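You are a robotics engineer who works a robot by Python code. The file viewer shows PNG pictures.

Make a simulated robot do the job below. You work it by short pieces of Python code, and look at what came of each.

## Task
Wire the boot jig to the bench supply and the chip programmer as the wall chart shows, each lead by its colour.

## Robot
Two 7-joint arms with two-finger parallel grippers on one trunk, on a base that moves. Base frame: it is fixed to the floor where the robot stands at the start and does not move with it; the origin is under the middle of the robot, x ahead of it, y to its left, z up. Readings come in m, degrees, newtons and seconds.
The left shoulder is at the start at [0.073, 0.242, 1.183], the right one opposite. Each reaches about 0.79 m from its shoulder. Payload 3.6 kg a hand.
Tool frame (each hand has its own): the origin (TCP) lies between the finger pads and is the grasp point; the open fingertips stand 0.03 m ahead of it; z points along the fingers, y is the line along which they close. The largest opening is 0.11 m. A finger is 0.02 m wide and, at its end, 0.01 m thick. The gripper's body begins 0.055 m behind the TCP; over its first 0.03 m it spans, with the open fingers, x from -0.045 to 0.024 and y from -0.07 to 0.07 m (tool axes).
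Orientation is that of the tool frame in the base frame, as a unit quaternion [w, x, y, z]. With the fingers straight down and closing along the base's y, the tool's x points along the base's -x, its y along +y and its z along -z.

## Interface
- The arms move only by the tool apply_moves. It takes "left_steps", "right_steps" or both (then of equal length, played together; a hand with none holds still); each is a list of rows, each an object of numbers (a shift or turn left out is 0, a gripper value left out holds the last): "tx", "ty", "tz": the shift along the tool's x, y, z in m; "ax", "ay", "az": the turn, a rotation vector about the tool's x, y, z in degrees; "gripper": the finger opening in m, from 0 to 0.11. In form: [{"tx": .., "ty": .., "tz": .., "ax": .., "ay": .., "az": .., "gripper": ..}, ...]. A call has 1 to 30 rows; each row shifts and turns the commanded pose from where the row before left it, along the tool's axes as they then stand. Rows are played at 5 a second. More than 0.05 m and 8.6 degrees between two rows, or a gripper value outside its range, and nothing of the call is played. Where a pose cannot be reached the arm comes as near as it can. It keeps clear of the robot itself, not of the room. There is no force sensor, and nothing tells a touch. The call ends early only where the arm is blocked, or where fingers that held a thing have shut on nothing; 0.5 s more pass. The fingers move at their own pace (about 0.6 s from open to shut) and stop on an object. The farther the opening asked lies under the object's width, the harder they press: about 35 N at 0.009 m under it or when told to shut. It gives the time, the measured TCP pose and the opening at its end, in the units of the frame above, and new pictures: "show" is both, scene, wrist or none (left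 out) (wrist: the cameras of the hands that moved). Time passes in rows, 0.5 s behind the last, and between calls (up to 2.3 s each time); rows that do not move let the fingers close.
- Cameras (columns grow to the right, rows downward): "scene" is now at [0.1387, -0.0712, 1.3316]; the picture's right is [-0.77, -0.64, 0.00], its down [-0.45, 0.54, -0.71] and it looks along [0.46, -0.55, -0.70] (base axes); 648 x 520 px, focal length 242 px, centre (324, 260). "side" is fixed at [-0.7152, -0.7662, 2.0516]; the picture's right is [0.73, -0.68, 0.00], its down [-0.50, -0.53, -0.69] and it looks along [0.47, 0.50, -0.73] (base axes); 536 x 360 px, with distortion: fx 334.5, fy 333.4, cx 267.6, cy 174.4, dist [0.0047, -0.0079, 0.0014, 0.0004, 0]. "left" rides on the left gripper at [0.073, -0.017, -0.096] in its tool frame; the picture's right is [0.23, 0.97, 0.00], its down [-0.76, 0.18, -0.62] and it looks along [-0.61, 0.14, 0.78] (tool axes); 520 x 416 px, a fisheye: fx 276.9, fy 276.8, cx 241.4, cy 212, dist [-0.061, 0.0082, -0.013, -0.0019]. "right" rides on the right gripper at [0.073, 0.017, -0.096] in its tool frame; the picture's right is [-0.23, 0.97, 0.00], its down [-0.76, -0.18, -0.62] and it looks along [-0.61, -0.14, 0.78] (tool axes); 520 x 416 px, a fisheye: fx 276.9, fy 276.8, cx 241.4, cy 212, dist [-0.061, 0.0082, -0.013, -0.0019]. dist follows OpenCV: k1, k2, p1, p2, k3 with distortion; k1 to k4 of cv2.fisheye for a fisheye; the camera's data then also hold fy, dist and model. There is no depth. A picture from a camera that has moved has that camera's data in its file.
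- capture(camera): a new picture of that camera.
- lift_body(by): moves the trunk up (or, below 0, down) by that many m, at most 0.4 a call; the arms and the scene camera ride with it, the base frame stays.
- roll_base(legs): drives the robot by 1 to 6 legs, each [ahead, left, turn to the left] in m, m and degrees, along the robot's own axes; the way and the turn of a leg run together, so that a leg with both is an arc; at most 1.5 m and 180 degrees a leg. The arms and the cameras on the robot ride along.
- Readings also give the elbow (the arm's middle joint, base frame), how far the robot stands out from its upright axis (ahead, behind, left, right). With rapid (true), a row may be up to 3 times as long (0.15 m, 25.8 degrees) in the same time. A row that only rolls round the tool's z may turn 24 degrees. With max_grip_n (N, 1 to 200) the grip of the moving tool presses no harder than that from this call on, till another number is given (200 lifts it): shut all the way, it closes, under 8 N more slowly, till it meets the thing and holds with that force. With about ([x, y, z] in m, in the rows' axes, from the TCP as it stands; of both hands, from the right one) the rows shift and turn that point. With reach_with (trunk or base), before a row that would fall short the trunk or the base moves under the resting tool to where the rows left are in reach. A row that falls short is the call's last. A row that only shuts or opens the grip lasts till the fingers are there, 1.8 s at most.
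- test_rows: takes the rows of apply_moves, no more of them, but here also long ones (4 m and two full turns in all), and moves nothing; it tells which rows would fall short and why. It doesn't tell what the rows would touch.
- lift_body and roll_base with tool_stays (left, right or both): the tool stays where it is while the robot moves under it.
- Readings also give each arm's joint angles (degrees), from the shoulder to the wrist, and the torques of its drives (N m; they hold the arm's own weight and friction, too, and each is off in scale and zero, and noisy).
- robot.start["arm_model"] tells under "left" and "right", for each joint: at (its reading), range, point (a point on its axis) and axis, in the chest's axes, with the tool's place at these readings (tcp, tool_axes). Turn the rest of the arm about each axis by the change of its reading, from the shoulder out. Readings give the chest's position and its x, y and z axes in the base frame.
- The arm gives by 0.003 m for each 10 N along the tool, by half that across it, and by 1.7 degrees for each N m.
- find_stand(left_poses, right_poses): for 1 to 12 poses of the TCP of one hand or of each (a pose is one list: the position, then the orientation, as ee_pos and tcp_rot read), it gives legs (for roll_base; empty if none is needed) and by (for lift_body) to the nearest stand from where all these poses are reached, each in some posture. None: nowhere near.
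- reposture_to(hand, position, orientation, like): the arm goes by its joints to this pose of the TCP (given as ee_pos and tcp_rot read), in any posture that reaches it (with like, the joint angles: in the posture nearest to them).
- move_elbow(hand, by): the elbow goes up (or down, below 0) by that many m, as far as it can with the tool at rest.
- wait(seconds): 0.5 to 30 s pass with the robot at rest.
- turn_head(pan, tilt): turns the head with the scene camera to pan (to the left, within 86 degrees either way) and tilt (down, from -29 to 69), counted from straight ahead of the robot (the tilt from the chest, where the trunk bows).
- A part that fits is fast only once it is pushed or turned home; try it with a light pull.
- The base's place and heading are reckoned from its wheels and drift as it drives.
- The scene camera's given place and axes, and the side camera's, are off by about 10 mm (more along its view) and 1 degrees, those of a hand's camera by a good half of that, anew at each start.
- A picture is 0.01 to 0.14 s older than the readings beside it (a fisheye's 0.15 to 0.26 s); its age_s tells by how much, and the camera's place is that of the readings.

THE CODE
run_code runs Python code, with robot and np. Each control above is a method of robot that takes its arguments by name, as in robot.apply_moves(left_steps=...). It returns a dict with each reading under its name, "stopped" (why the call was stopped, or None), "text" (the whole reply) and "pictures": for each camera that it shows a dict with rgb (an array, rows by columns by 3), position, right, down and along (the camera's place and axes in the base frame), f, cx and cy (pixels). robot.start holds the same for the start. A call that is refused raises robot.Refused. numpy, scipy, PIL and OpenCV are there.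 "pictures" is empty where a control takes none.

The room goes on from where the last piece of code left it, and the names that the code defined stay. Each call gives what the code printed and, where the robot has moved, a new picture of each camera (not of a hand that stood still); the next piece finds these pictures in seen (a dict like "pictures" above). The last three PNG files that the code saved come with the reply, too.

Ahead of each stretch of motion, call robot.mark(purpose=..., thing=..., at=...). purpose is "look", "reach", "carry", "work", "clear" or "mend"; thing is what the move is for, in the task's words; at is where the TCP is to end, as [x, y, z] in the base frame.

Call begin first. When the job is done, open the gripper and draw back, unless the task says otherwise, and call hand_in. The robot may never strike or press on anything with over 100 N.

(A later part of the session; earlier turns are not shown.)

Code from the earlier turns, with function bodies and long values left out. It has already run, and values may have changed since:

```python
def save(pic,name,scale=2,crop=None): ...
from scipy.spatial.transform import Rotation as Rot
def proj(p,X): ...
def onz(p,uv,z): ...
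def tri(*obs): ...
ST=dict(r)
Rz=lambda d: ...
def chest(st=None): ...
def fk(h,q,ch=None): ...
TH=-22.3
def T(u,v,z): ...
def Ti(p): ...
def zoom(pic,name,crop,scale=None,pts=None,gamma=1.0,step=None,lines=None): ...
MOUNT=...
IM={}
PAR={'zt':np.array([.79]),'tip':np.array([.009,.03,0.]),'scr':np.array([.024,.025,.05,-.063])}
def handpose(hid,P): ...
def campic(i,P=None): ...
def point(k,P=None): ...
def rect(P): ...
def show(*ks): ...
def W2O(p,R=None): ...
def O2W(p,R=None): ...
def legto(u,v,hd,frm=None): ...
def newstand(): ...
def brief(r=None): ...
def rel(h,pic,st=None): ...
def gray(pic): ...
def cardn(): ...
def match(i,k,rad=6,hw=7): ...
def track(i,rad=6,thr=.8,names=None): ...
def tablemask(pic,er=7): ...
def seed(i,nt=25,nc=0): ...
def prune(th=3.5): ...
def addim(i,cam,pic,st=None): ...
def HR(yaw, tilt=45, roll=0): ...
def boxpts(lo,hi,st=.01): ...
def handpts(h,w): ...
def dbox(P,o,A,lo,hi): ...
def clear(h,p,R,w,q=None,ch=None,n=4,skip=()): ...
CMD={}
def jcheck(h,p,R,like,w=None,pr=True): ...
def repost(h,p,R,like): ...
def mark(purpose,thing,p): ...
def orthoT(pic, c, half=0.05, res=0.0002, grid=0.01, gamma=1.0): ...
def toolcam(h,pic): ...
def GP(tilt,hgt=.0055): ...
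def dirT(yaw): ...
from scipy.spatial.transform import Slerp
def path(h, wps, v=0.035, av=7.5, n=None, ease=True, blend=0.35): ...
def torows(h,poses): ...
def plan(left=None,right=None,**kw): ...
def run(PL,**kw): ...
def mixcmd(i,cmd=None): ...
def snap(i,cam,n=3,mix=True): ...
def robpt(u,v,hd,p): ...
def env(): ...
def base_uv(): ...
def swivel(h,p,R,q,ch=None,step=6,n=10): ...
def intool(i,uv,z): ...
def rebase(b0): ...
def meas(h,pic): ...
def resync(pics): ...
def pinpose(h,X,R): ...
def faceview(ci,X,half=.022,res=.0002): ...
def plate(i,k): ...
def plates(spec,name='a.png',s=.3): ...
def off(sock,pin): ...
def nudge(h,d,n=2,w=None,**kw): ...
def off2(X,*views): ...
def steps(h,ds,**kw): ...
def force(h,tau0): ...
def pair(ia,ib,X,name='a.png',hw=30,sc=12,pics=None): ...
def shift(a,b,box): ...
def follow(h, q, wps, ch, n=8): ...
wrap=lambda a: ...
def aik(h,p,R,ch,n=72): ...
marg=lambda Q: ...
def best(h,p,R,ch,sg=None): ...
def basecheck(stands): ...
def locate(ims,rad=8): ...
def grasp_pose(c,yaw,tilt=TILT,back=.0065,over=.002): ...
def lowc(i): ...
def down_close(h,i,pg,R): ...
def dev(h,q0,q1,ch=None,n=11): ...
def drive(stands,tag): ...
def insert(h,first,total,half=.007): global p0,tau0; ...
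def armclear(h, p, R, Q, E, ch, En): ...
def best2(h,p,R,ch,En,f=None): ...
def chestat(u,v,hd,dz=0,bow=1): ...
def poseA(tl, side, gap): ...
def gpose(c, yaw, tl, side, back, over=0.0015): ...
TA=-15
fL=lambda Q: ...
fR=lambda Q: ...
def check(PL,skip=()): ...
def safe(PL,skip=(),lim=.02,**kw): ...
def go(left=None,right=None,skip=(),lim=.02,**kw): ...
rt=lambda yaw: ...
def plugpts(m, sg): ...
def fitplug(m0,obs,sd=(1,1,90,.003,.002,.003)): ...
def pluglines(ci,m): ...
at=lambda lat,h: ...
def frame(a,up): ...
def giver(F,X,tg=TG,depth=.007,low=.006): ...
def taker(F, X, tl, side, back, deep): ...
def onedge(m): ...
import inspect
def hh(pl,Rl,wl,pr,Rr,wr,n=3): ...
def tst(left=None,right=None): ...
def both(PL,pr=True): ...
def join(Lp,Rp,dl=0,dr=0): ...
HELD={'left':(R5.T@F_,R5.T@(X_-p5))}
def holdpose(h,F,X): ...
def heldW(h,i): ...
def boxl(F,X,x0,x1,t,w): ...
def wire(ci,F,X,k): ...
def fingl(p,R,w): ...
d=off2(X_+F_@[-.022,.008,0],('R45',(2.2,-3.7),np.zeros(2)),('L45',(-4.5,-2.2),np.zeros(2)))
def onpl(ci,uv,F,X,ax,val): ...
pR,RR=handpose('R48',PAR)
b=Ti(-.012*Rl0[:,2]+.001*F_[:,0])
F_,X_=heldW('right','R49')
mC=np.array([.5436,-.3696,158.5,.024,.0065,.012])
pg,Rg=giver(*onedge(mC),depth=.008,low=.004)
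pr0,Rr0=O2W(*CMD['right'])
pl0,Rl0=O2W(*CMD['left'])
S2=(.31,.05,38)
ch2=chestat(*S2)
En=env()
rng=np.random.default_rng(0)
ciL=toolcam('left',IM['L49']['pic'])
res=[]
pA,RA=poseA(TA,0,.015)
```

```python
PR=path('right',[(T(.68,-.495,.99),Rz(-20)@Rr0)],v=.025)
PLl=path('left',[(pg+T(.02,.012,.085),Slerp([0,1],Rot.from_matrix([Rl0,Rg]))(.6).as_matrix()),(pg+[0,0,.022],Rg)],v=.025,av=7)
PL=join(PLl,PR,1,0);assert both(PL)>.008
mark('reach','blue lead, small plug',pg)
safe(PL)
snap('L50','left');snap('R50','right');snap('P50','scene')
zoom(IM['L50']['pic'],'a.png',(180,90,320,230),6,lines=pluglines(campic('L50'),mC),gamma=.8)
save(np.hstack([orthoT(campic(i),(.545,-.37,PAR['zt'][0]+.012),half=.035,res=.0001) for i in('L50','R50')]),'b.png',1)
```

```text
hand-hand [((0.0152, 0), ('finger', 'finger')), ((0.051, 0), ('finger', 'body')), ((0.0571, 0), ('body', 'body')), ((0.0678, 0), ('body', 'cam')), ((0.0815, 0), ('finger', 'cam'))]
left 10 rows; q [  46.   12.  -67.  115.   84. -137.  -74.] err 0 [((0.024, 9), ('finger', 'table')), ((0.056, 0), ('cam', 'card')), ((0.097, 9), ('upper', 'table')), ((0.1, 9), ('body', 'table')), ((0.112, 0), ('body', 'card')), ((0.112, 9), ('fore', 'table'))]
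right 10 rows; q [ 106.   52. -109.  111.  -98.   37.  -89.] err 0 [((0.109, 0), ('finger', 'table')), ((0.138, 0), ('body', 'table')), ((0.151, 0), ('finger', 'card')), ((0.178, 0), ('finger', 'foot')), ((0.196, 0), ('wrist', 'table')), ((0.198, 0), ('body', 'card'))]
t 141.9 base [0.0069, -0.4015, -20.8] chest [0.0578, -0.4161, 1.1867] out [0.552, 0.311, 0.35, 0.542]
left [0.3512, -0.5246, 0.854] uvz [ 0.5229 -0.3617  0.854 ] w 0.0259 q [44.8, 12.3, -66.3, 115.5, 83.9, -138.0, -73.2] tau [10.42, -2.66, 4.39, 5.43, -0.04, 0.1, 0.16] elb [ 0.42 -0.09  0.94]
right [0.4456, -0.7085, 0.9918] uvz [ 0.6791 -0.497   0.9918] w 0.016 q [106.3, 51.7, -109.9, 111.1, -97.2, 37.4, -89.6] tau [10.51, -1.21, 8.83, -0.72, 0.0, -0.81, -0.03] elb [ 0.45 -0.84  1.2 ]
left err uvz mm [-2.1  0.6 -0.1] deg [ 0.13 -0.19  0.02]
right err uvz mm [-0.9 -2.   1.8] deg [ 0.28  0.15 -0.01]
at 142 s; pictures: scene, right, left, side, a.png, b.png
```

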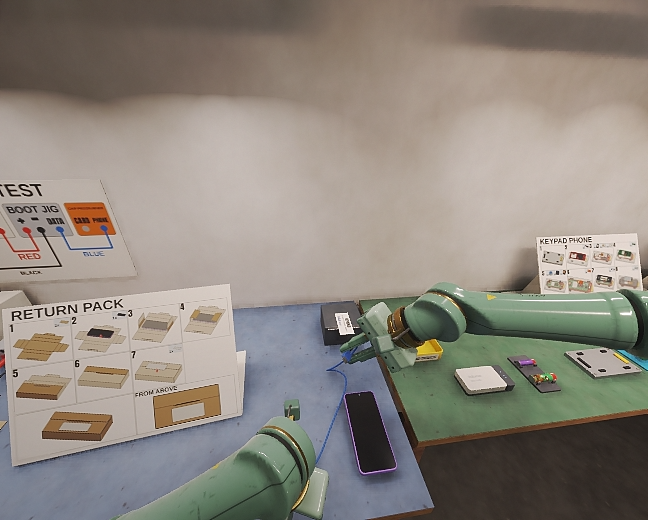

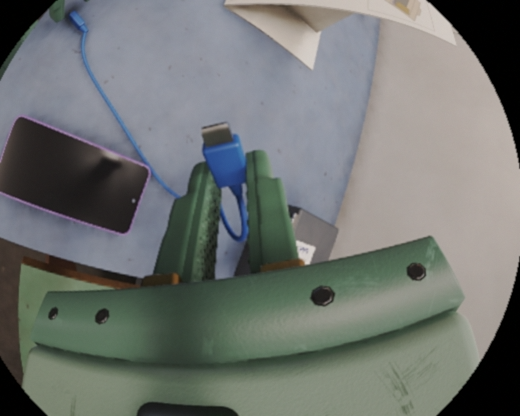

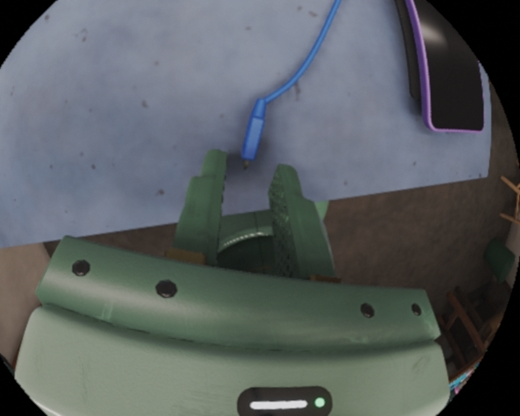

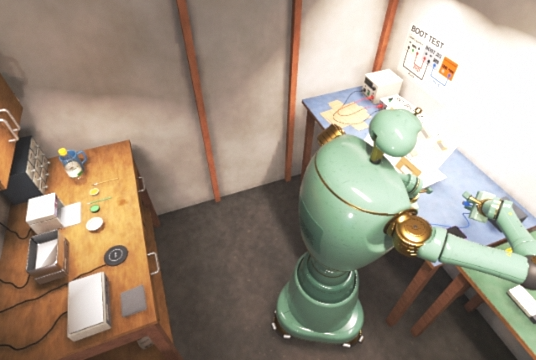

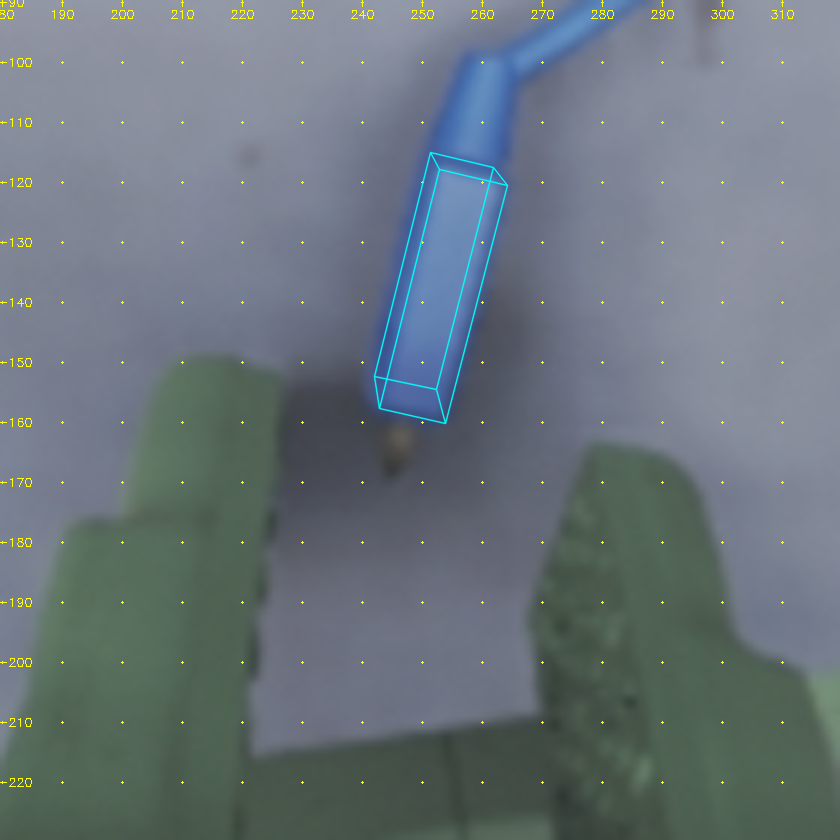

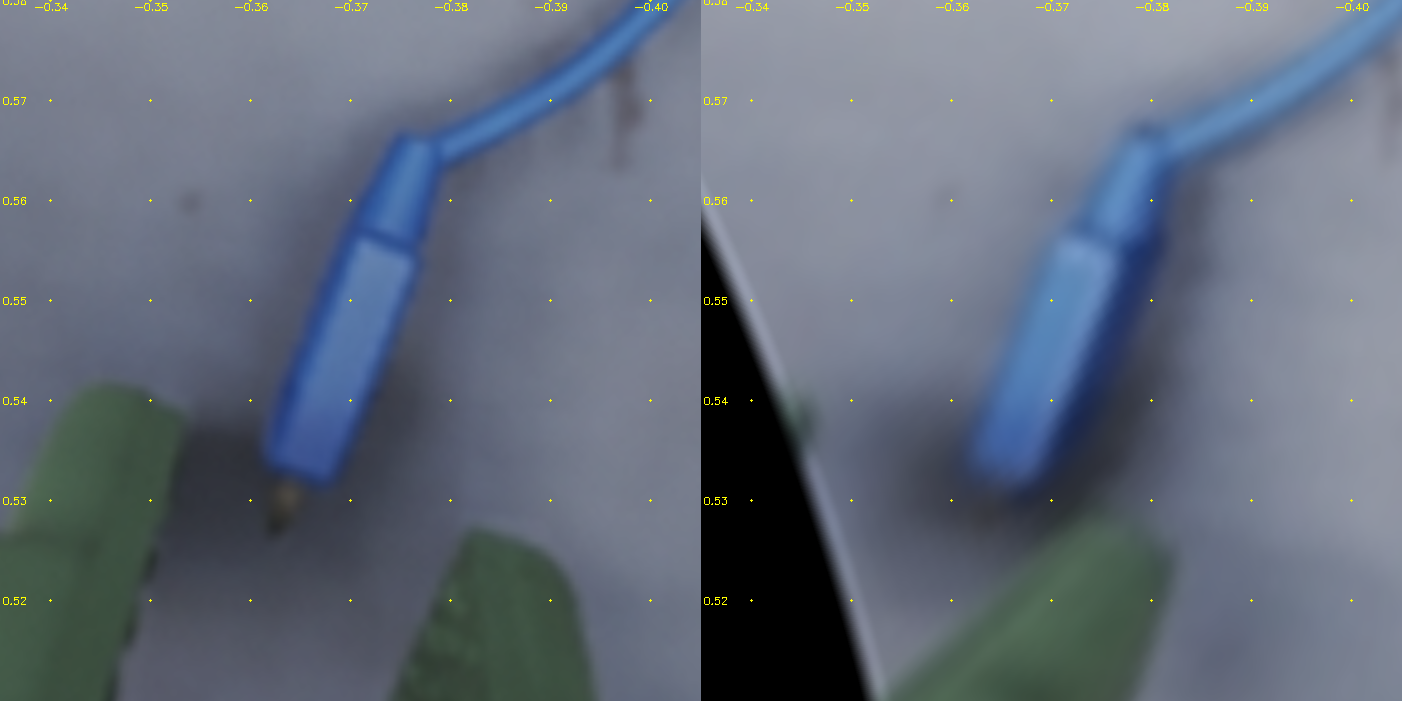

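```python
pg,Rg=giver(*onedge(mC),depth=.0088,low=.0038)
mark('reach','blue lead, small plug',pg)
down_close('left','L50',pg,Rg)
snap('L51','left');snap('R51','right')
print(lowc('L51'))
zoom(IM['L51']['pic'],'a.png',(180,90,300,230),7,lines=pluglines(campic('L51'),mC),gamma=.8)
zoom(IM['R51']['pic'],'b.png',(40,0,130,70),10,gamma=.8)
```

```text
left 5 rows; q [  42.   12.  -66.  113.   77. -132.  -80.] err 0 [((0.003, 2), ('finger', 'table')), ((0.079, 2), ('body', 'table')), ((0.094, 2), ('upper', 'table')), ((0.109, 2), ('fore', 'table')), ((0.131, 2), ('cam', 'table')), ((0.135, 2), ('wrist', 'table'))]
t 143.3 base [0.0069, -0.4015, -20.8] chest [0.0577, -0.416, 1.1867] out [0.552, 0.311, 0.351, 0.542]
left [0.3519, -0.5244, 0.8326] uvz [ 0.5234 -0.3612  0.8326] w 0.0068 q [42.5, 12.8, -66.3, 113.1, 77.6, -132.5, -79.2] tau [9.9, -2.66, 4.35, 5.7, -0.17, -0.01, 0.23] elb [ 0.41 -0.09  0.93]
right [0.4455, -0.7085, 0.9919] uvz [ 0.679  -0.497   0.9919] w 0.016 q [106.3, 51.7, -109.9, 111.1, -97.2, 37.4, -89.6] tau [10.58, -1.0, 8.78, -0.67, -0.01, -0.82, 0.0] elb [ 0.45 -0.84  1.2 ]
left err uvz mm [-3.4  1.7 -0.3] deg [ 0.13 -0.19  0.02]
0.0022135127701723434
at 143 s; pictures: scene, left, side, a.png, b.png
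```

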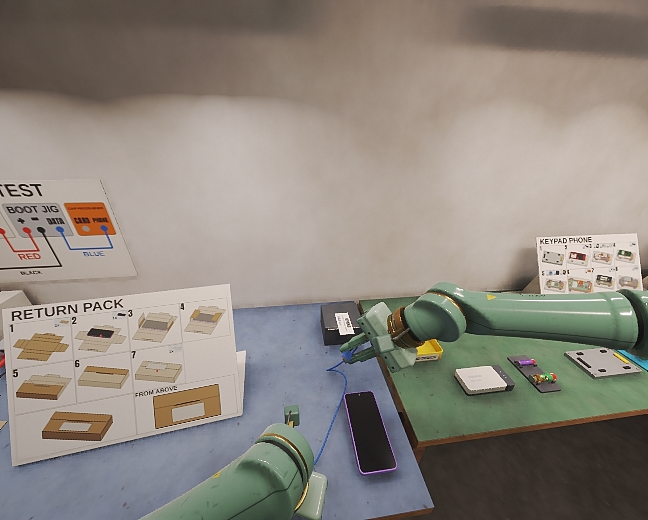

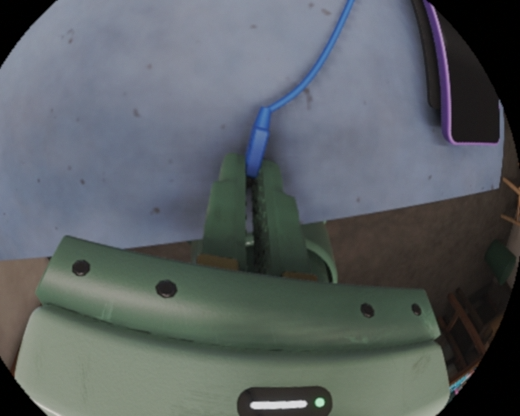

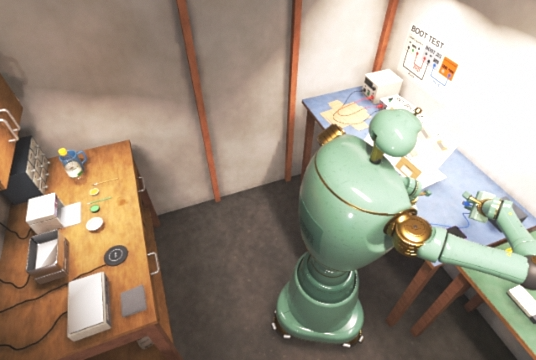

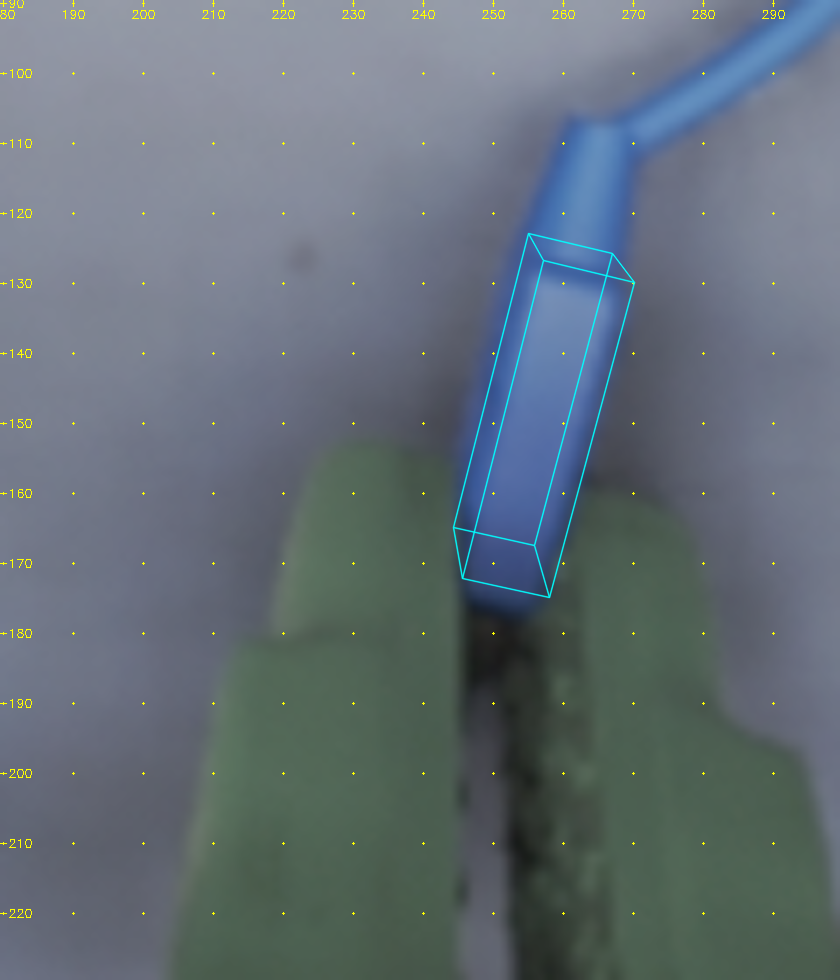

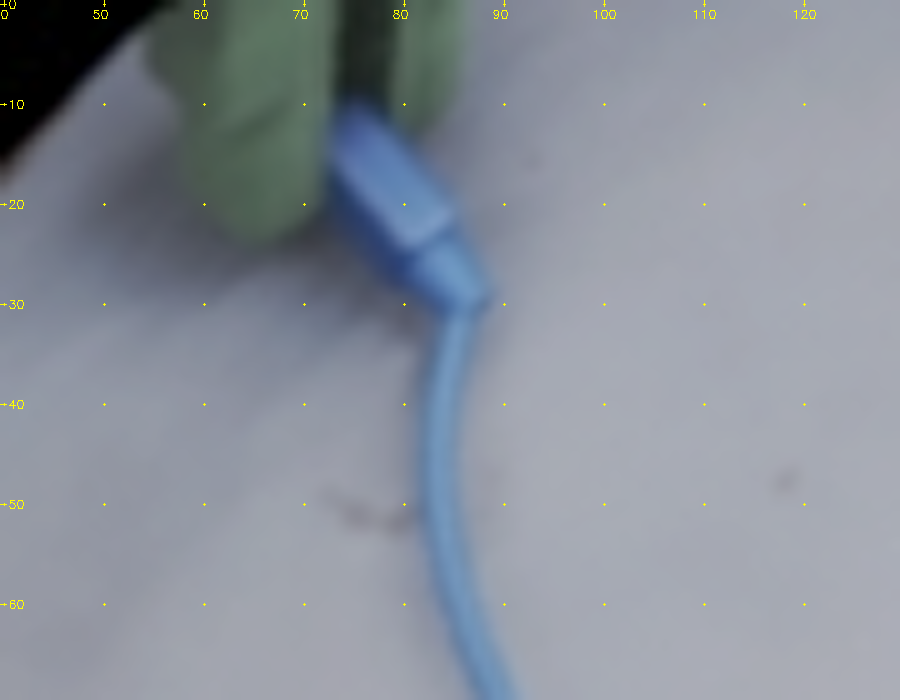

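```python
p5,R5=handpose('L51',PAR);F_,X_=onedge(mC);X_=X_+.001*dirT(mC[2])
HELD['left']=(R5.T@F_,R5.T@(X_-p5)*[1,0,1]);print(HELD['left'])
b0=base_uv();ch=chest()
def rel(b,loc,yw,tl,ro=0):return robpt(*b,np.array(loc)),HR(b[2]+yw,tl,ro)
RA=HR(0,TA);ent=[(T(.80,.27,1.02),RA),(T(.845,.22,.95),RA),(T(.85,.13,.90),RA),poseA(TA,0,.016)]
for loc in[(.45,-.10,1.12),(.45,-.10,1.08),(.48,-.08,1.08),(.42,-.1,1.08),(.5,-.1,1.1)]:
  for yw,tl in[(-38,-15),(0,-15),(-38,0),(20,0),(40,0)]:
    a=follow('right',ST['right_joint angles'],[rel(b0,(np.array(loc)+[.5,-.13,1.02])/2,(150+yw)/2,-10,-10),rel(b0,loc,yw,tl)],ch)
    b=follow('right',a[0],ent,ch2)
    print(loc,yw,tl,a[0].round(),a[1:],b[0].round(),b[1:])
VW=(T(.79,.245,.875),HR(-26,60,0))
for loc in[(.42,.13,1.10),(.40,.15,1.05),(.45,.13,1.05)]:
  for yw,tl in[(-60,30),(-60,50),(-40,40),(-80,40)]:
    a=follow('left',ST['left_joint angles'],[rel(b0,loc,yw,tl)],ch);b=follow('left',a[0],[(T(.72,.33,.93),VW[1]),VW],ch2)
    print(loc,yw,tl,a[0].round(),a[1:],Ti(O2W(fk('left',a[0],ch2)[2][3])).round(2),b[0].round(),b[1:])
```

```text
(array([[-0.9788,  0.0009,  0.2049],
       [ 0.0006,  1.    , -0.0017],
       [-0.2049, -0.0015, -0.9788]]), array([0.0015, 0.    , 0.0285]))
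(0.45, -0.1, 1.12) -38 -15 [ 123.   31. -101.   95.  -88.  106.   67.] (0, 26, 43) [  99.   51. -114.   90.  -98.   83.   48.] (0, 33, 83)
(0.45, -0.1, 1.12) 0 -15 [ 128.   24. -109.   90.  -87.  112.   24.] (0, 27, 43) [ 101.   50. -119.   90.  -95.   80.   48.] (0, 28, 80)
(0.45, -0.1, 1.12) -38 0 [ 126.   29. -101.  102. -100.  106.   75.] (0, 26, 43) [  97.   51. -112.   90. -100.   84.   47.] (0, 35, 84)
(0.45, -0.1, 1.12) 20 0 [ 130.   28. -107.  102.  -94.  101.   18.] (0, 27, 43) [ 101.   50. -117.   90.  -96.   81.   48.] (0, 30, 81)
(0.45, -0.1, 1.12) 40 0 [ 131.   27. -108.  102.  -92.   99.   -2.] (0, 28, 43) [ 102.   50. -120.   90.  -94.   79.   48.] (0, 27, 79)
(0.45, -0.1, 1.08) -38 -15 [ 117.   32. -100.   98.  -92.  102.   70.] (0, 26, 43) [  97.   51. -112.   90. -100.   84.   47.] (0, 35, 84)
(0.45, -0.1, 1.08) 0 -15 [ 122.   25. -108.   93.  -89.  107.   27.] (0, 27, 43) [ 100.   50. -116.   90.  -97.   81.   48.] (0, 31, 81)
(0.45, -0.1, 1.08) -38 0 [ 120.   29. -101.  105. -104.  103.   79.] (0, 26, 43) [  95.   52. -110.   90. -101.   85.   47.] (0, 37, 85)
(0.45, -0.1, 1.08) 20 0 [ 125.   28. -107.  105.  -98.   97.   22.] (0, 27, 43) [  99.   51. -115.   90.  -98.   82.   48.] (0, 32, 82)
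(0.45, -0.1, 1.08) 40 0 [ 126.   28. -109.  105.  -96.   96.    2.] (0, 28, 43) [ 101.   50. -117.   90.  -96.   81.   48.] (0, 30, 81)
(0.48, -0.08, 1.08) -38 -15 [ 116.   26. -101.   88.  -91.  103.   65.] (0, 28, 42) [  97.   51. -113.   90.  -99.   84.   48.] (0, 34, 84)
(0.48, -0.08, 1.08) 0 -15 [ 121.   18. -110.   82.  -89.  109.   22.] (0, 28, 43) [ 100.   50. -117.   90.  -96.   81.   48.] (0, 30, 81)
(0.48, -0.08, 1.08) -38 0 [ 120.   24. -102.   96. -103.  103.   75.] (0, 28, 42) [  96.   51. -110.   90. -101.   85.   47.] (0, 37, 85)
(0.48, -0.08, 1.08) 20 0 [ 124.   23. -108.   96.  -97.   97.   18.] (0, 29, 43) [  99.   50. -116.   90.  -97.   82.   48.] (0, 31, 82)
(0.48, -0.08, 1.08) 40 0 [ 125.   22. -109.   96.  -95.   96.   -2.] (0, 29, 43) [ 101.   50. -118.   90.  -95.   80.   48.] (0, 29, 80)
(0.42, -0.1, 1.08) -38 -15 [116.  34. -98. 106. -92. 101.  75.] (0, 25, 43) [  97.   51. -112.   90. -100.   84.   47.] (0, 35, 84)
(0.42, -0.1, 1.08) 0 -15 [ 122.   27. -106.  101.  -90.  106.   34.] (0, 26, 43) [  99.   50. -116.   90.  -97.   82.   48.] (0, 31, 82)
(0.42, -0.1, 1.08) -38 0 [ 120.   31.  -99.  112. -104.  103.   84.] (0, 25, 43) [  95.   52. -109.   90. -102.   86.   47.] (0, 35, 86)
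(0.42, -0.1, 1.08) 20 0 [ 125.   30. -105.  112.  -98.   97.   27.] (0, 26, 43) [  99.   51. -115.   90.  -98.   82.   48.] (0, 32, 82)
(0.42, -0.1, 1.08) 40 0 [ 127.   30. -107.  112.  -97.   95.    7.] (0, 26, 43) [ 100.   50. -117.   90.  -96.   81.   48.] (0, 30, 81)
(0.5, -0.1, 1.1) -38 -15 [ 120.   26. -104.   82.  -89.  106.   58.] (0, 28, 43) [  99.   51. -115.   90.  -98.   82.   48.] (0, 32, 82)
(0.5, -0.1, 1.1) 0 -15 [ 124.   18. -113.   77.  -88.  113.   14.] (0, 29, 43) [ 101.   50. -119.   90.  -95.   80.   48.] (0, 28, 80)
(0.5, -0.1, 1.1) -38 0 [ 123.   25. -105.   91. -101.  104.   68.] (0, 28, 43) [  97.   51. -112.   90. -100.   84.   47.] (0, 35, 84)
(0.5, -0.1, 1.1) 20 0 [ 126.   24. -110.   91.  -95.   99.   10.] (0, 29, 43) [ 101.   50. -117.   90.  -96.   81.   48.] (0, 30, 81)
(0.5, -0.1, 1.1) 40 0 [ 127.   23. -111.   91.  -93.   98.  -10.] (0, 29, 43) [ 102.   50. -120.   90.  -94.   79.   48.] (0, 27, 79)
(0.42, 0.13, 1.1) -60 30 [  66.   35.  -33.  129.  129. -134. -115.] (0, 12, 134) [0.3  0.56 1.06] [  46.    6.  -61.   87.   51.  -47. -172.] (np.float64(0.008), 0, 47)
(0.42, 0.13, 1.1) -60 50 [  49.   39.  -20.  137.  108. -107. -139.] (0, 5, 107) [0.25 0.55 1.01] [  46.    6.  -61.   87.   51.  -47. -172.] (np.float64(0.005), 0, 47)
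(0.42, 0.13, 1.1) -40 40 [  61.   35.  -31.  139.  111. -131.  -98.] (0, 4, 131) [0.29 0.55 1.04] [  46.    6.  -61.   87.   51.  -47. -172.] (np.float64(0.006), 0, 47)
(0.42, 0.13, 1.1) -80 40 [  59.   36.  -25.  124.  131. -121. -149.] (0, 12, 120) [0.28 0.56 1.04] [  46.    6.  -61.   87.   51.  -47. -172.] (np.float64(0.012), 0, 47)
(0.4, 0.15, 1.05) -60 30 [  54.   41.  -31.  136.  120. -126. -124.] (0, 8, 126) [0.25 0.56 1.03] [  46.    6.  -61.   87.   51.  -47. -172.] (np.float64(0.006), 0, 47)
(0.4, 0.15, 1.05) -60 50 [  36.   50.  -20.  141.  100.  -89. -151.] (0, 2, 89) [0.17 0.54 1.01] [  46.    6.  -61.   87.   51.  -47. -172.] (np.float64(0.003), 0, 47)
(0.4, 0.15, 1.05) -40 40 [  48.   43.  -30.  144.   99. -119. -109.] (np.float64(0.01), 0, 119) [0.23 0.55 1.01] [  46.    6.  -61.   87.   51.  -47. -172.] (np.float64(0.005), 0, 47)
(0.4, 0.15, 1.05) -80 40 [  47.   44.  -24.  130.  123. -110. -160.] (0, 9, 110) [0.22 0.55 1.02] [  46.    6.  -61.   87.   51.  -47. -172.] (np.float64(0.009), 0, 47)
(0.45, 0.13, 1.05) -60 30 [  58.   34.  -33.  124.  116. -127. -129.] (0, 16, 127) [0.29 0.55 1.03] [  46.    6.  -61.   87.   51.  -47. -172.] (np.float64(0.006), 0, 47)
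(0.45, 0.13, 1.05) -60 50 [  44.   41.  -25.  131.   98.  -94. -152.] (0, 10, 94) [0.23 0.54 1.  ] [  46.    6.  -61.   87.   51.  -47. -172.] (np.float64(0.003), 0, 47)
(0.45, 0.13, 1.05) -40 40 [  52.   35.  -33.  135.   95. -119. -114.] (0, 9, 119) [0.27 0.54 1.01] [  46.    6.  -61.   87.   51.  -47. -172.] (np.float64(0.005), 0, 47)
(0.45, 0.13, 1.05) -80 40 [  53.   36.  -28.  119.  121. -114. -162.] (0, 10, 113) [0.27 0.55 1.02] [  46.    6.  -61.   87.   51.  -47. -172.] (np.float64(0.013), 0, 47)
at 143 s; pictures: none, as the robot has not moved
```

```python
fL2=lambda Q:fL(Q)&(Q[:,6]<0)&(Q[:,0]<62)
res=[];pA,RA=poseA(TA,0,.015)
for k in range(9000):
    c=(rng.uniform(.74,.86),rng.uniform(.2,.32),rng.uniform(.85,.92));yw,tl,ro=rng.uniform(-40,25),rng.uniform(35,85),rng.uniform(-30,40)
    p,R=T(*c),HR(yw,tl,ro);cam=p+R@MOUNT['left'][0];dv=Ti(point('pP')-cam);uv=proj(ciL,(point('pP')-p)@R)[0]
    if not(330<uv[0]<460 and 60<uv[1]<220):continue
    b_=best2('left',p,R,ch2,En,fL2)
    if b_[0]<20:continue
    cl=clear('left',p,R,.007,n=1)[0]
    if cl[0]<.03:continue
    res.append((round(np.linalg.norm(dv),3),np.round(c,3).tolist(),round(yw),round(tl),round(ro),'el',round(np.degrees(np.arcsin(-dv[2]/np.linalg.norm(dv)))),'az',round(np.degrees(np.arctan2(dv[1],dv[0]))),uv.round().tolist(),b_[1],b_[3].tolist(),cl,hh(p,R,.007,pA,RA,.016,1)[0][0]))
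res.sort(key=lambda r:r[0]);print(len(res))
for r in res[:25]:print(r)
```

```text
770
(np.float64(0.229), [0.828, 0.28, 0.872], -24, 54, 33, 'el', 37, 'az', -50, [439.0, 65.0], 23, [62.0, 5.0, -83.0, 81.0, 19.0, -49.0, -149.0], (0.032, 'finger', 'jig'), 0.0776)
(np.float64(0.23), [0.825, 0.281, 0.886], -24, 44, 30, 'el', 44, 'az', -53, [450.0, 69.0], 20, [62.0, 1.0, -77.0, 82.0, 33.0, -66.0, -152.0], (0.033, 'body', 'card'), 0.0661)
(np.float64(0.234), [0.805, 0.233, 0.858], -21, 50, -11, 'el', 34, 'az', -59, [355.0, 84.0], 21, [61.0, 4.0, -78.0, 78.0, 61.0, -46.0, -151.0], (0.03, 'finger', 'table'), 0.0758)
(np.float64(0.237), [0.831, 0.261, 0.888], -23, 61, 29, 'el', 40, 'az', -47, [413.0, 102.0], 27, [61.0, 5.0, -83.0, 82.0, 15.0, -42.0, -145.0], (0.03, 'cam', 'card'), 0.0805)
(np.float64(0.242), [0.824, 0.282, 0.893], -18, 54, 31, 'el', 42, 'az', -50, [452.0, 95.0], 27, [60.0, 4.0, -78.0, 85.0, 20.0, -60.0, -145.0], (0.033, 'cam', 'card'), 0.0805)
(np.float64(0.245), [0.831, 0.279, 0.883], -8, 44, 11, 'el', 42, 'az', -65, [453.0, 146.0], 21, [61.0, -2.0, -72.0, 77.0, 40.0, -72.0, -134.0], (0.033, 'body', 'card'), 0.0561)
(np.float64(0.245), [0.824, 0.266, 0.866], -22, 59, 12, 'el', 35, 'az', -56, [404.0, 102.0], 21, [59.0, 6.0, -79.0, 80.0, 32.0, -38.0, -151.0], (0.036, 'finger', 'jig'), 0.0868)
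(np.float64(0.245), [0.825, 0.287, 0.885], -17, 39, 15, 'el', 43, 'az', -65, [455.0, 102.0], 21, [60.0, -2.0, -67.0, 77.0, 47.0, -76.0, -149.0], (0.033, 'finger', 'blkJ'), 0.0704)
(np.float64(0.249), [0.787, 0.283, 0.878], -14, 41, 20, 'el', 39, 'az', -51, [452.0, 69.0], 27, [61.0, 4.0, -78.0, 90.0, 40.0, -79.0, -132.0], (0.03, 'body', 'card'), 0.0913)
(np.float64(0.25), [0.794, 0.284, 0.878], -14, 60, 35, 'el', 34, 'az', -41, [441.0, 64.0], 32, [62.0, 9.0, -89.0, 91.0, 7.0, -60.0, -128.0], (0.035, 'cam', 'card'), 0.1057)
(np.float64(0.251), [0.809, 0.258, 0.882], -23, 61, 21, 'el', 37, 'az', -46, [387.0, 91.0], 30, [61.0, 9.0, -84.0, 87.0, 20.0, -41.0, -142.0], (0.032, 'body', 'card'), 0.0894)
(np.float64(0.251), [0.826, 0.259, 0.878], -12, 78, 16, 'el', 32, 'az', -47, [402.0, 152.0], 23, [59.0, 7.0, -89.0, 79.0, -23.0, -33.0, -99.0], (0.033, 'body', 'card'), 0.0847)
(np.float64(0.251), [0.831, 0.286, 0.87], -10, 42, 3, 'el', 37, 'az', -69, [446.0, 141.0], 21, [59.0, -2.0, -67.0, 74.0, 48.0, -68.0, -143.0], (0.033, 'finger', 'blkJ'), 0.0675)
(np.float64(0.252), [0.827, 0.277, 0.867], -5, 67, 8, 'el', 32, 'az', -54, [436.0, 165.0], 28, [62.0, 5.0, -88.0, 80.0, 3.0, -46.0, -105.0], (0.034, 'finger', 'jig'), 0.0768)
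(np.float64(0.253), [0.81, 0.265, 0.864], -4, 57, 1, 'el', 33, 'az', -54, [420.0, 149.0], 28, [60.0, 5.0, -83.0, 85.0, 23.0, -54.0, -111.0], (0.03, 'body', 'card'), 0.0743)
(np.float64(0.253), [0.802, 0.268, 0.857], -15, 62, 11, 'el', 31, 'az', -50, [409.0, 99.0], 32, [59.0, 9.0, -85.0, 86.0, 15.0, -42.0, -126.0], (0.033, 'finger', 'table'), 0.1029)
(np.float64(0.253), [0.828, 0.254, 0.884], -23, 64, 9, 'el', 37, 'az', -55, [376.0, 127.0], 21, [60.0, 6.0, -78.0, 80.0, 33.0, -33.0, -151.0], (0.034, 'finger', 'jig'), 0.0786)
(np.float64(0.254), [0.802, 0.257, 0.864], -15, 55, -1, 'el', 33, 'az', -55, [389.0, 107.0], 31, [59.0, 8.0, -79.0, 85.0, 38.0, -47.0, -135.0], (0.036, 'body', 'card'), 0.0874)
(np.float64(0.255), [0.808, 0.283, 0.867], 7, 37, 0, 'el', 36, 'az', -65, [459.0, 174.0], 21, [61.0, -2.0, -72.0, 78.0, 48.0, -83.0, -113.0], (0.033, 'body', 'card'), 0.0632)
(np.float64(0.255), [0.805, 0.272, 0.865], -21, 63, 19, 'el', 32, 'az', -48, [400.0, 82.0], 27, [57.0, 10.0, -80.0, 85.0, 17.0, -37.0, -145.0], (0.033, 'body', 'table'), 0.1099)
(np.float64(0.255), [0.791, 0.251, 0.859], -12, 53, -5, 'el', 32, 'az', -53, [386.0, 101.0], 32, [62.0, 9.0, -84.0, 87.0, 37.0, -48.0, -124.0], (0.031, 'body', 'card'), 0.0915)
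(np.float64(0.256), [0.836, 0.246, 0.877], 2, 42, -27, 'el', 32, 'az', -71, [351.0, 176.0], 22, [62.0, -1.0, -72.0, 72.0, 61.0, -52.0, -126.0], (0.03, 'body', 'card'), 0.0546)
(np.float64(0.256), [0.794, 0.26, 0.871], -6, 37, -10, 'el', 35, 'az', -63, [406.0, 106.0], 26, [62.0, 3.0, -72.0, 81.0, 62.0, -71.0, -128.0], (0.036, 'body', 'card'), 0.0733)
(np.float64(0.256), [0.804, 0.281, 0.863], -2, 50, 5, 'el', 34, 'az', -57, [449.0, 140.0], 27, [59.0, 4.0, -79.0, 85.0, 32.0, -65.0, -119.0], (0.036, 'finger', 'table'), 0.0795)
(np.float64(0.257), [0.819, 0.285, 0.87], -3, 71, 15, 'el', 31, 'az', -50, [448.0, 156.0], 30, [60.0, 7.0, -89.0, 82.0, -7.0, -49.0, -102.0], (0.031, 'finger', 'blkJ'), 0.0896)
at 143 s; pictures: none, as the robot has not moved
```

```python
VW=(T(.812,.268,.877),HR(-12,62,10))
cL=rel(b0,(.47,.14,1.09),-45,30);cR=rel(b0,(.44,-.12,1.12),-25,-12)
a=follow('left',ST['left_joint angles'],[cL],ch);print(a,follow('left',a[0],[(T(.72,.33,.94),VW[1]),VW],ch2))
pl0,Rl0=O2W(*CMD['left']);pr0,Rr0=O2W(*CMD['right'])
PR=path('right',[rel(b0,(.49,-.14,1.07),65,-10,-10),cR],av=8.2)
PLl=path('left',[(pl0+T(.015,.01,.05),Rl0),cL],n=len(PR)-4)
PL=join(PLl,PR);assert both(PL)>.03
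mark('carry','blue lead',cR[0])
safe(PL)
snap('P52','scene');save(IM['P52']['pic'],'a.png',2)
```

```text
(array([  65.787 ,   32.7213,  -34.1994,  122.6305,  118.6178, -135.2885, -108.5796]), 0, 17, 135) (array([  32.8472,   -5.5621,  -46.0746,   86.0034,   22.5079,  -51.5891, -172.    ]), 0, 0, 52)
hand-hand [((0.0797, 3), ('fore', 'cam')), ((0.0834, 8), ('cam', 'cam')), ((0.0963, 3), ('wrist', 'cam')), ((0.1111, 0), ('cam', 'finger')), ((0.1262, 7), ('body', 'body'))]
left 23 rows; q [  64.   31.  -32.  123.  120. -140. -106.] err 0 [((0.011, 0), ('finger', 'table')), ((0.087, 0), ('body', 'table')), ((0.095, 0), ('upper', 'table')), ((0.11, 0), ('fore', 'table')), ((0.139, 0), ('cam', 'table')), ((0.143, 0), ('wrist', 'table'))]
right 23 rows; q [ 126.   33. -104.   99.  -90.  107.   54.] err 0 [((0.159, 0), ('finger', 'table')), ((0.191, 0), ('body', 'table')), ((0.219, 0), ('finger', 'printer')), ((0.238, 11), ('cam', 'card')), ((0.242, 0), ('finger', 'card')), ((0.25, 0), ('wrist', 'table'))]
t 148.4 base [0.0069, -0.4014, -20.8] chest [0.057, -0.4159, 1.1854] out [0.549, 0.311, 0.473, 0.452]
left [0.4945, -0.4373, 1.0898] uvz [ 0.6232 -0.2272  1.0898] w 0.0068 q [66.5, 33.1, -34.8, 122.7, 119.3, -135.4, -108.1] tau [12.84, 1.66, 5.88, 1.8, -0.15, 0.23, 0.21] elb [0.46 0.03 1.06]
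right [0.3769, -0.6709, 1.1211] uvz [ 0.6013 -0.4878  1.1211] w 0.016 q [126.2, 31.9, -104.2, 98.1, -89.3, 108.1, 52.9] tau [10.99, -0.77, 8.08, -3.47, 0.18, -0.03, 0.01] elb [ 0.49 -0.75  1.31]
left err uvz mm [-1.5 -0.4 -0.2] deg [-0.02 -0.5   0.23]
right err uvz mm [ 1.6 -0.4  1.1] deg [-0.37 -0.17  0.3 ]
at 149 s; pictures: scene, right, left, side, a.png
```

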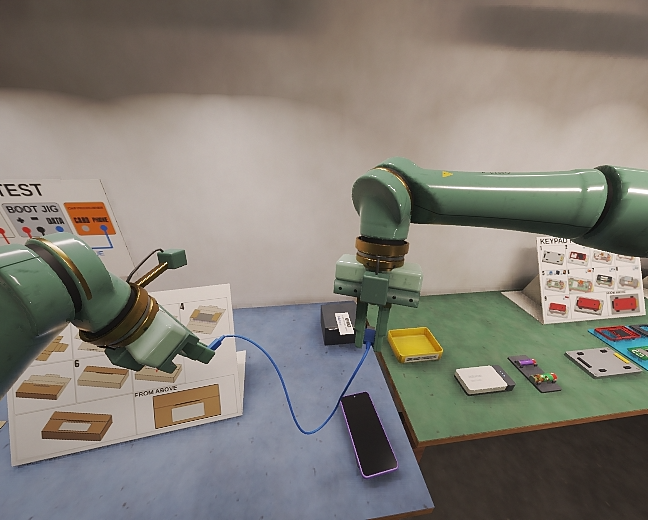

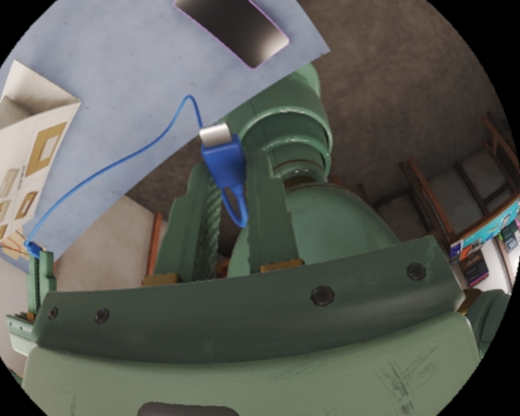

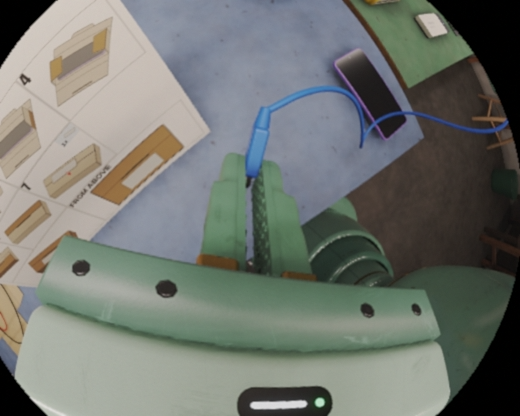

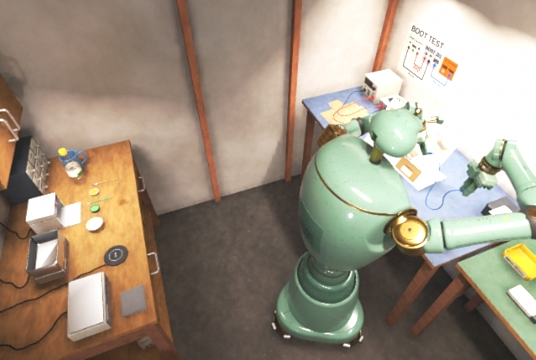

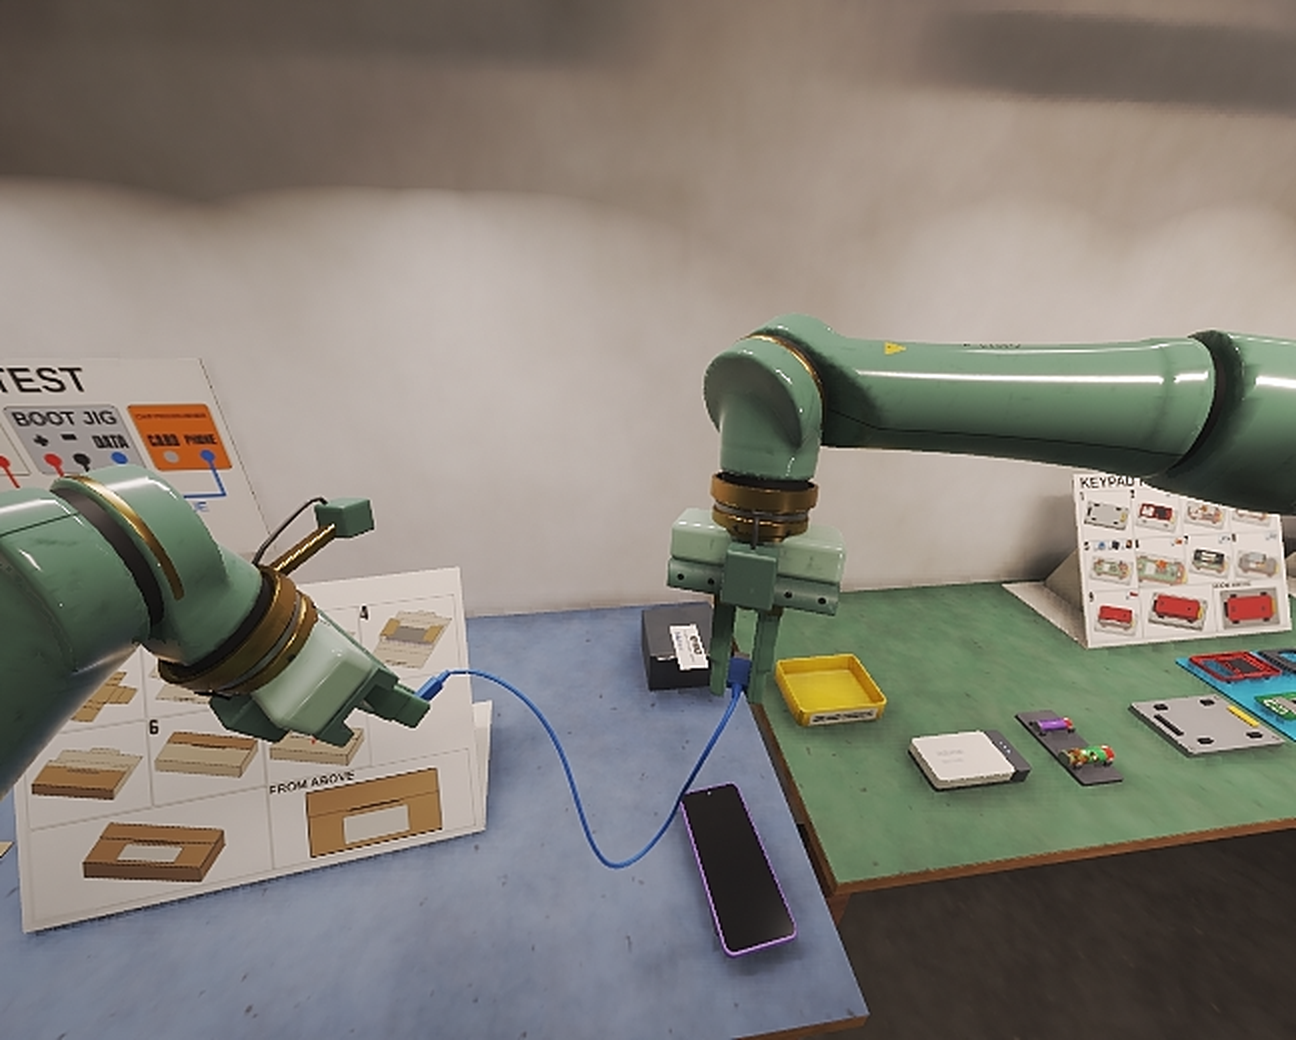

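```python
snap('L52','left');snap('R52','right')
print('A in hand',shift(IM['R49']['pic'],IM['R52']['pic'],(205,140,240,185)),'C',shift(IM['L51']['pic'],IM['L52']['pic'],(245,110,272,180)))
for i,c in(('P50',[(691,787),(746,783),(793,940),(722,948)]),('P52',[(680,793),(735,785),(797,935),(728,955)])):
    P=np.array([Ti(onz(campic(i),(np.array(x)+.5)/2-.5,.81)) for x in c]);a=P[0]+P[1]-P[2]-P[3];print(i,P.mean(0),np.degrees(np.arctan2(a[1],a[0])))
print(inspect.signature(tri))
try:print(tri([(campic('P52'),(308,432)),(campic('R52'),(190,96)),(campic('L52'),(362,146))]))
except Exception as e:print(e)
save(np.hstack([zoom(IM[i]['pic'],None,(225,95,295,195),7,gamma=.7) for i in('L51','L52')]),'a.png',1)
save(np.hstack([zoom(IM[i]['pic'],None,(185,110,265,210),7,gamma=.7) for i in('R49','R52')]),'b.png',1)
save(np.hstack([zoom(IM[i]['pic'],None,(325,380,415,490),7,gamma=.7) for i in('P50','P52')]),'c.png',1)
basecheck([(.19,.02,34),S2])
```

```text
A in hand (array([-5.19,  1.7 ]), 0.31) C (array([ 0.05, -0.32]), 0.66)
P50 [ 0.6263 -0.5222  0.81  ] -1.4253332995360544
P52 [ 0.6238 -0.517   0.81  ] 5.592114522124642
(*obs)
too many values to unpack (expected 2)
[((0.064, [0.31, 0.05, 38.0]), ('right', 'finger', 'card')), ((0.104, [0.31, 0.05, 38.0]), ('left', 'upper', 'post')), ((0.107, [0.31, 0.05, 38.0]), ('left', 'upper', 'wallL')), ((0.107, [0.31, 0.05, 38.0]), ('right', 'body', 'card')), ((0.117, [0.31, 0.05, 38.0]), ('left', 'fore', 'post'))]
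at 149 s; pictures: a.png, b.png, c.png
```

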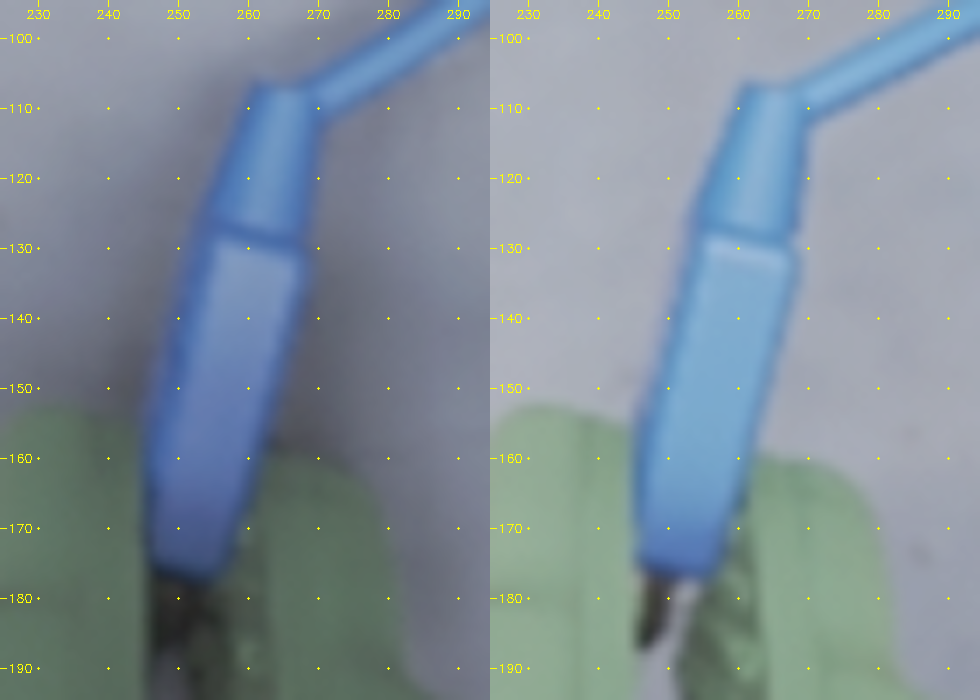

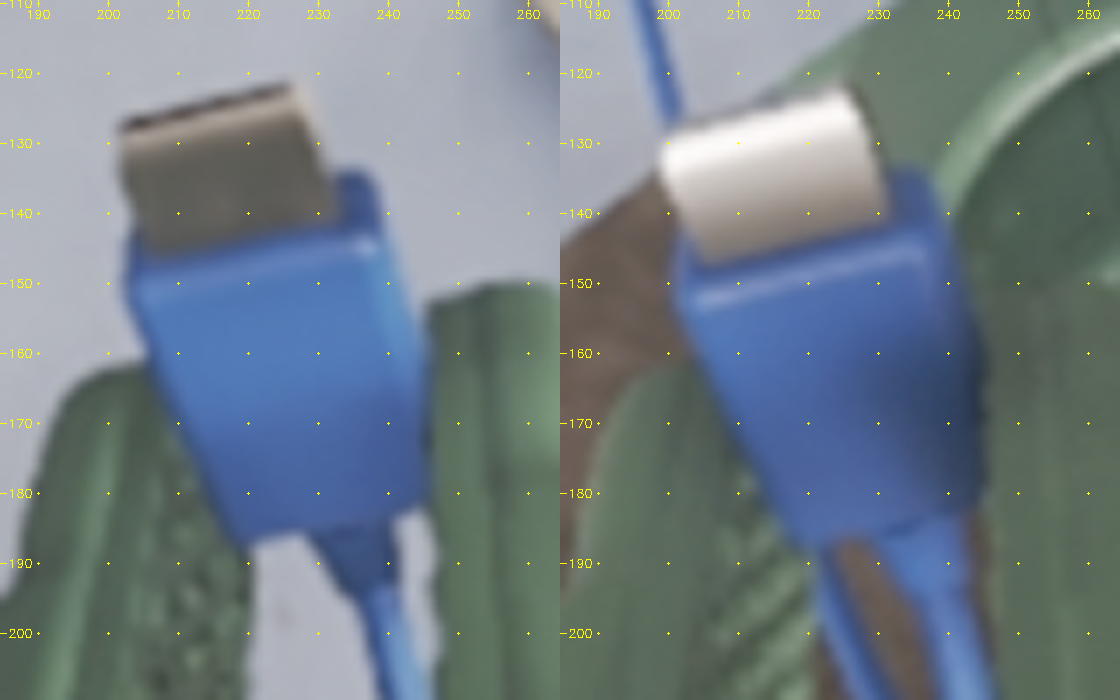

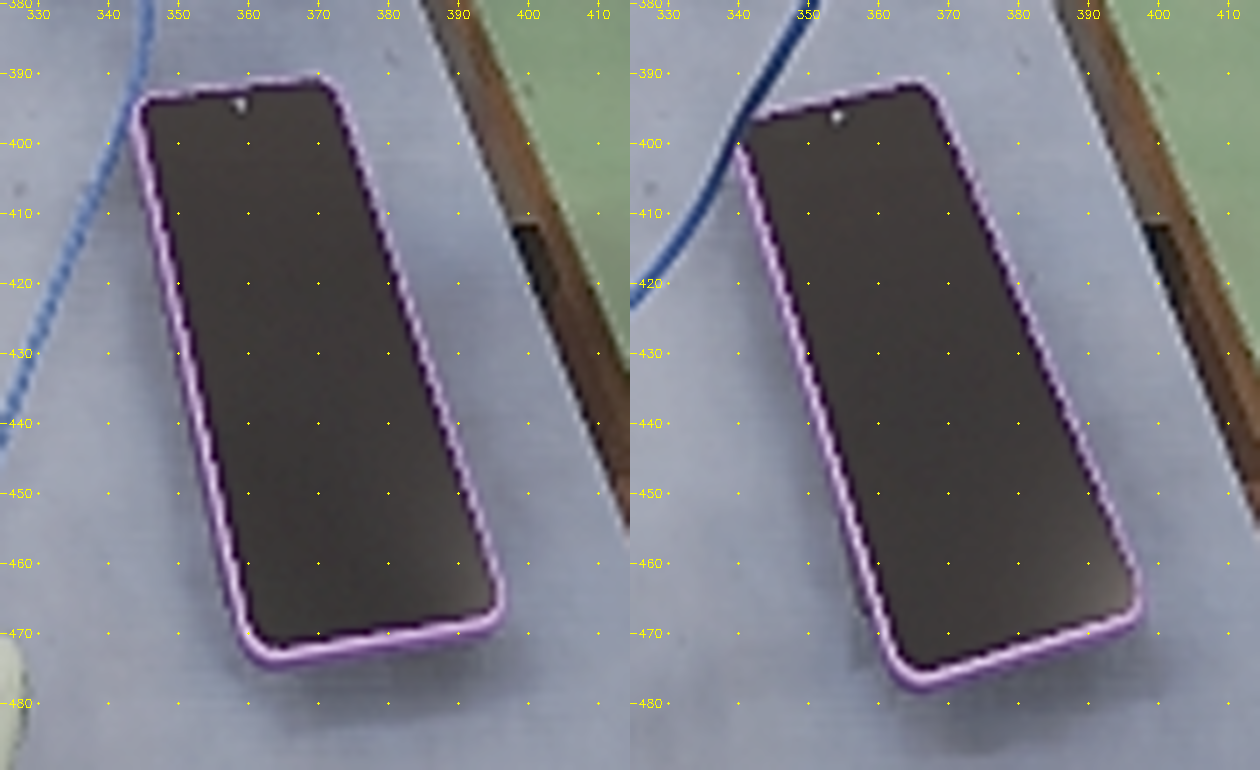

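```python
lp=tri((campic('P52'),(308,432)),(campic('R52'),(190,96)),(campic('L52'),(362,146)));print(lp)
lp=lp[0] if isinstance(lp,tuple) else lp
print(Ti(lp));b0=base_uv();loc=Rz(TH+b0[2]).T@(lp-T(b0[0],b0[1],0))
prev=np.array(b0)
for st in[(.19,.02,34),S2]:
    for s in np.linspace(0,1,5):
        bb=prev+(np.array(st)-prev)*s;x=robpt(*bb,loc);print(bb.round(2),Ti(x).round(3),dbox(x[None],*En['card']).round(3))
    prev=np.array(st)
print(legto(*S2))
zoom(IM['L52']['pic'],'a.png',(320,35,430,150),8,gamma=.7);zoom(IM['L45']['pic'],'b.png',(215,10,345,150),7,gamma=.6)
```

```text
(array([ 0.3835, -0.5923,  0.8899]), [[6.7, 5.7], [-7.6, 8.7], [-2.8, -7.1]])
[ 0.5795 -0.4024  0.8899]
[ 0.16 -0.38  1.13] [ 0.58  -0.402  0.89 ] [0.21]
[ 0.17 -0.28  9.35] [ 0.587 -0.243  0.89 ] [0.133]
[ 0.17 -0.18 17.56] [ 0.586 -0.084  0.89 ] [0.119]
[ 0.18 -0.08 25.78] [0.577 0.073 0.89 ] [0.112]
[ 0.19  0.02 34.  ] [0.559 0.227 0.89 ] [0.13]
[ 0.19  0.02 34.  ] [0.559 0.227 0.89 ] [0.13]
[ 0.22  0.03 35.  ] [0.585 0.241 0.89 ] [0.117]
[ 0.25  0.04 36.  ] [0.611 0.255 0.89 ] [0.108]
[ 0.28  0.04 37.  ] [0.638 0.268 0.89 ] [0.105]
[ 0.31  0.05 38.  ] [0.664 0.282 0.89 ] [0.109]
([0.2913617851848772, 0.3564031481850267, 36.872081742108215], [np.float64(0.3074645814073496), np.float64(-0.06322480753884684), np.float64(16.072081742108214)])
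at 149 s; pictures: a.png, b.png
```

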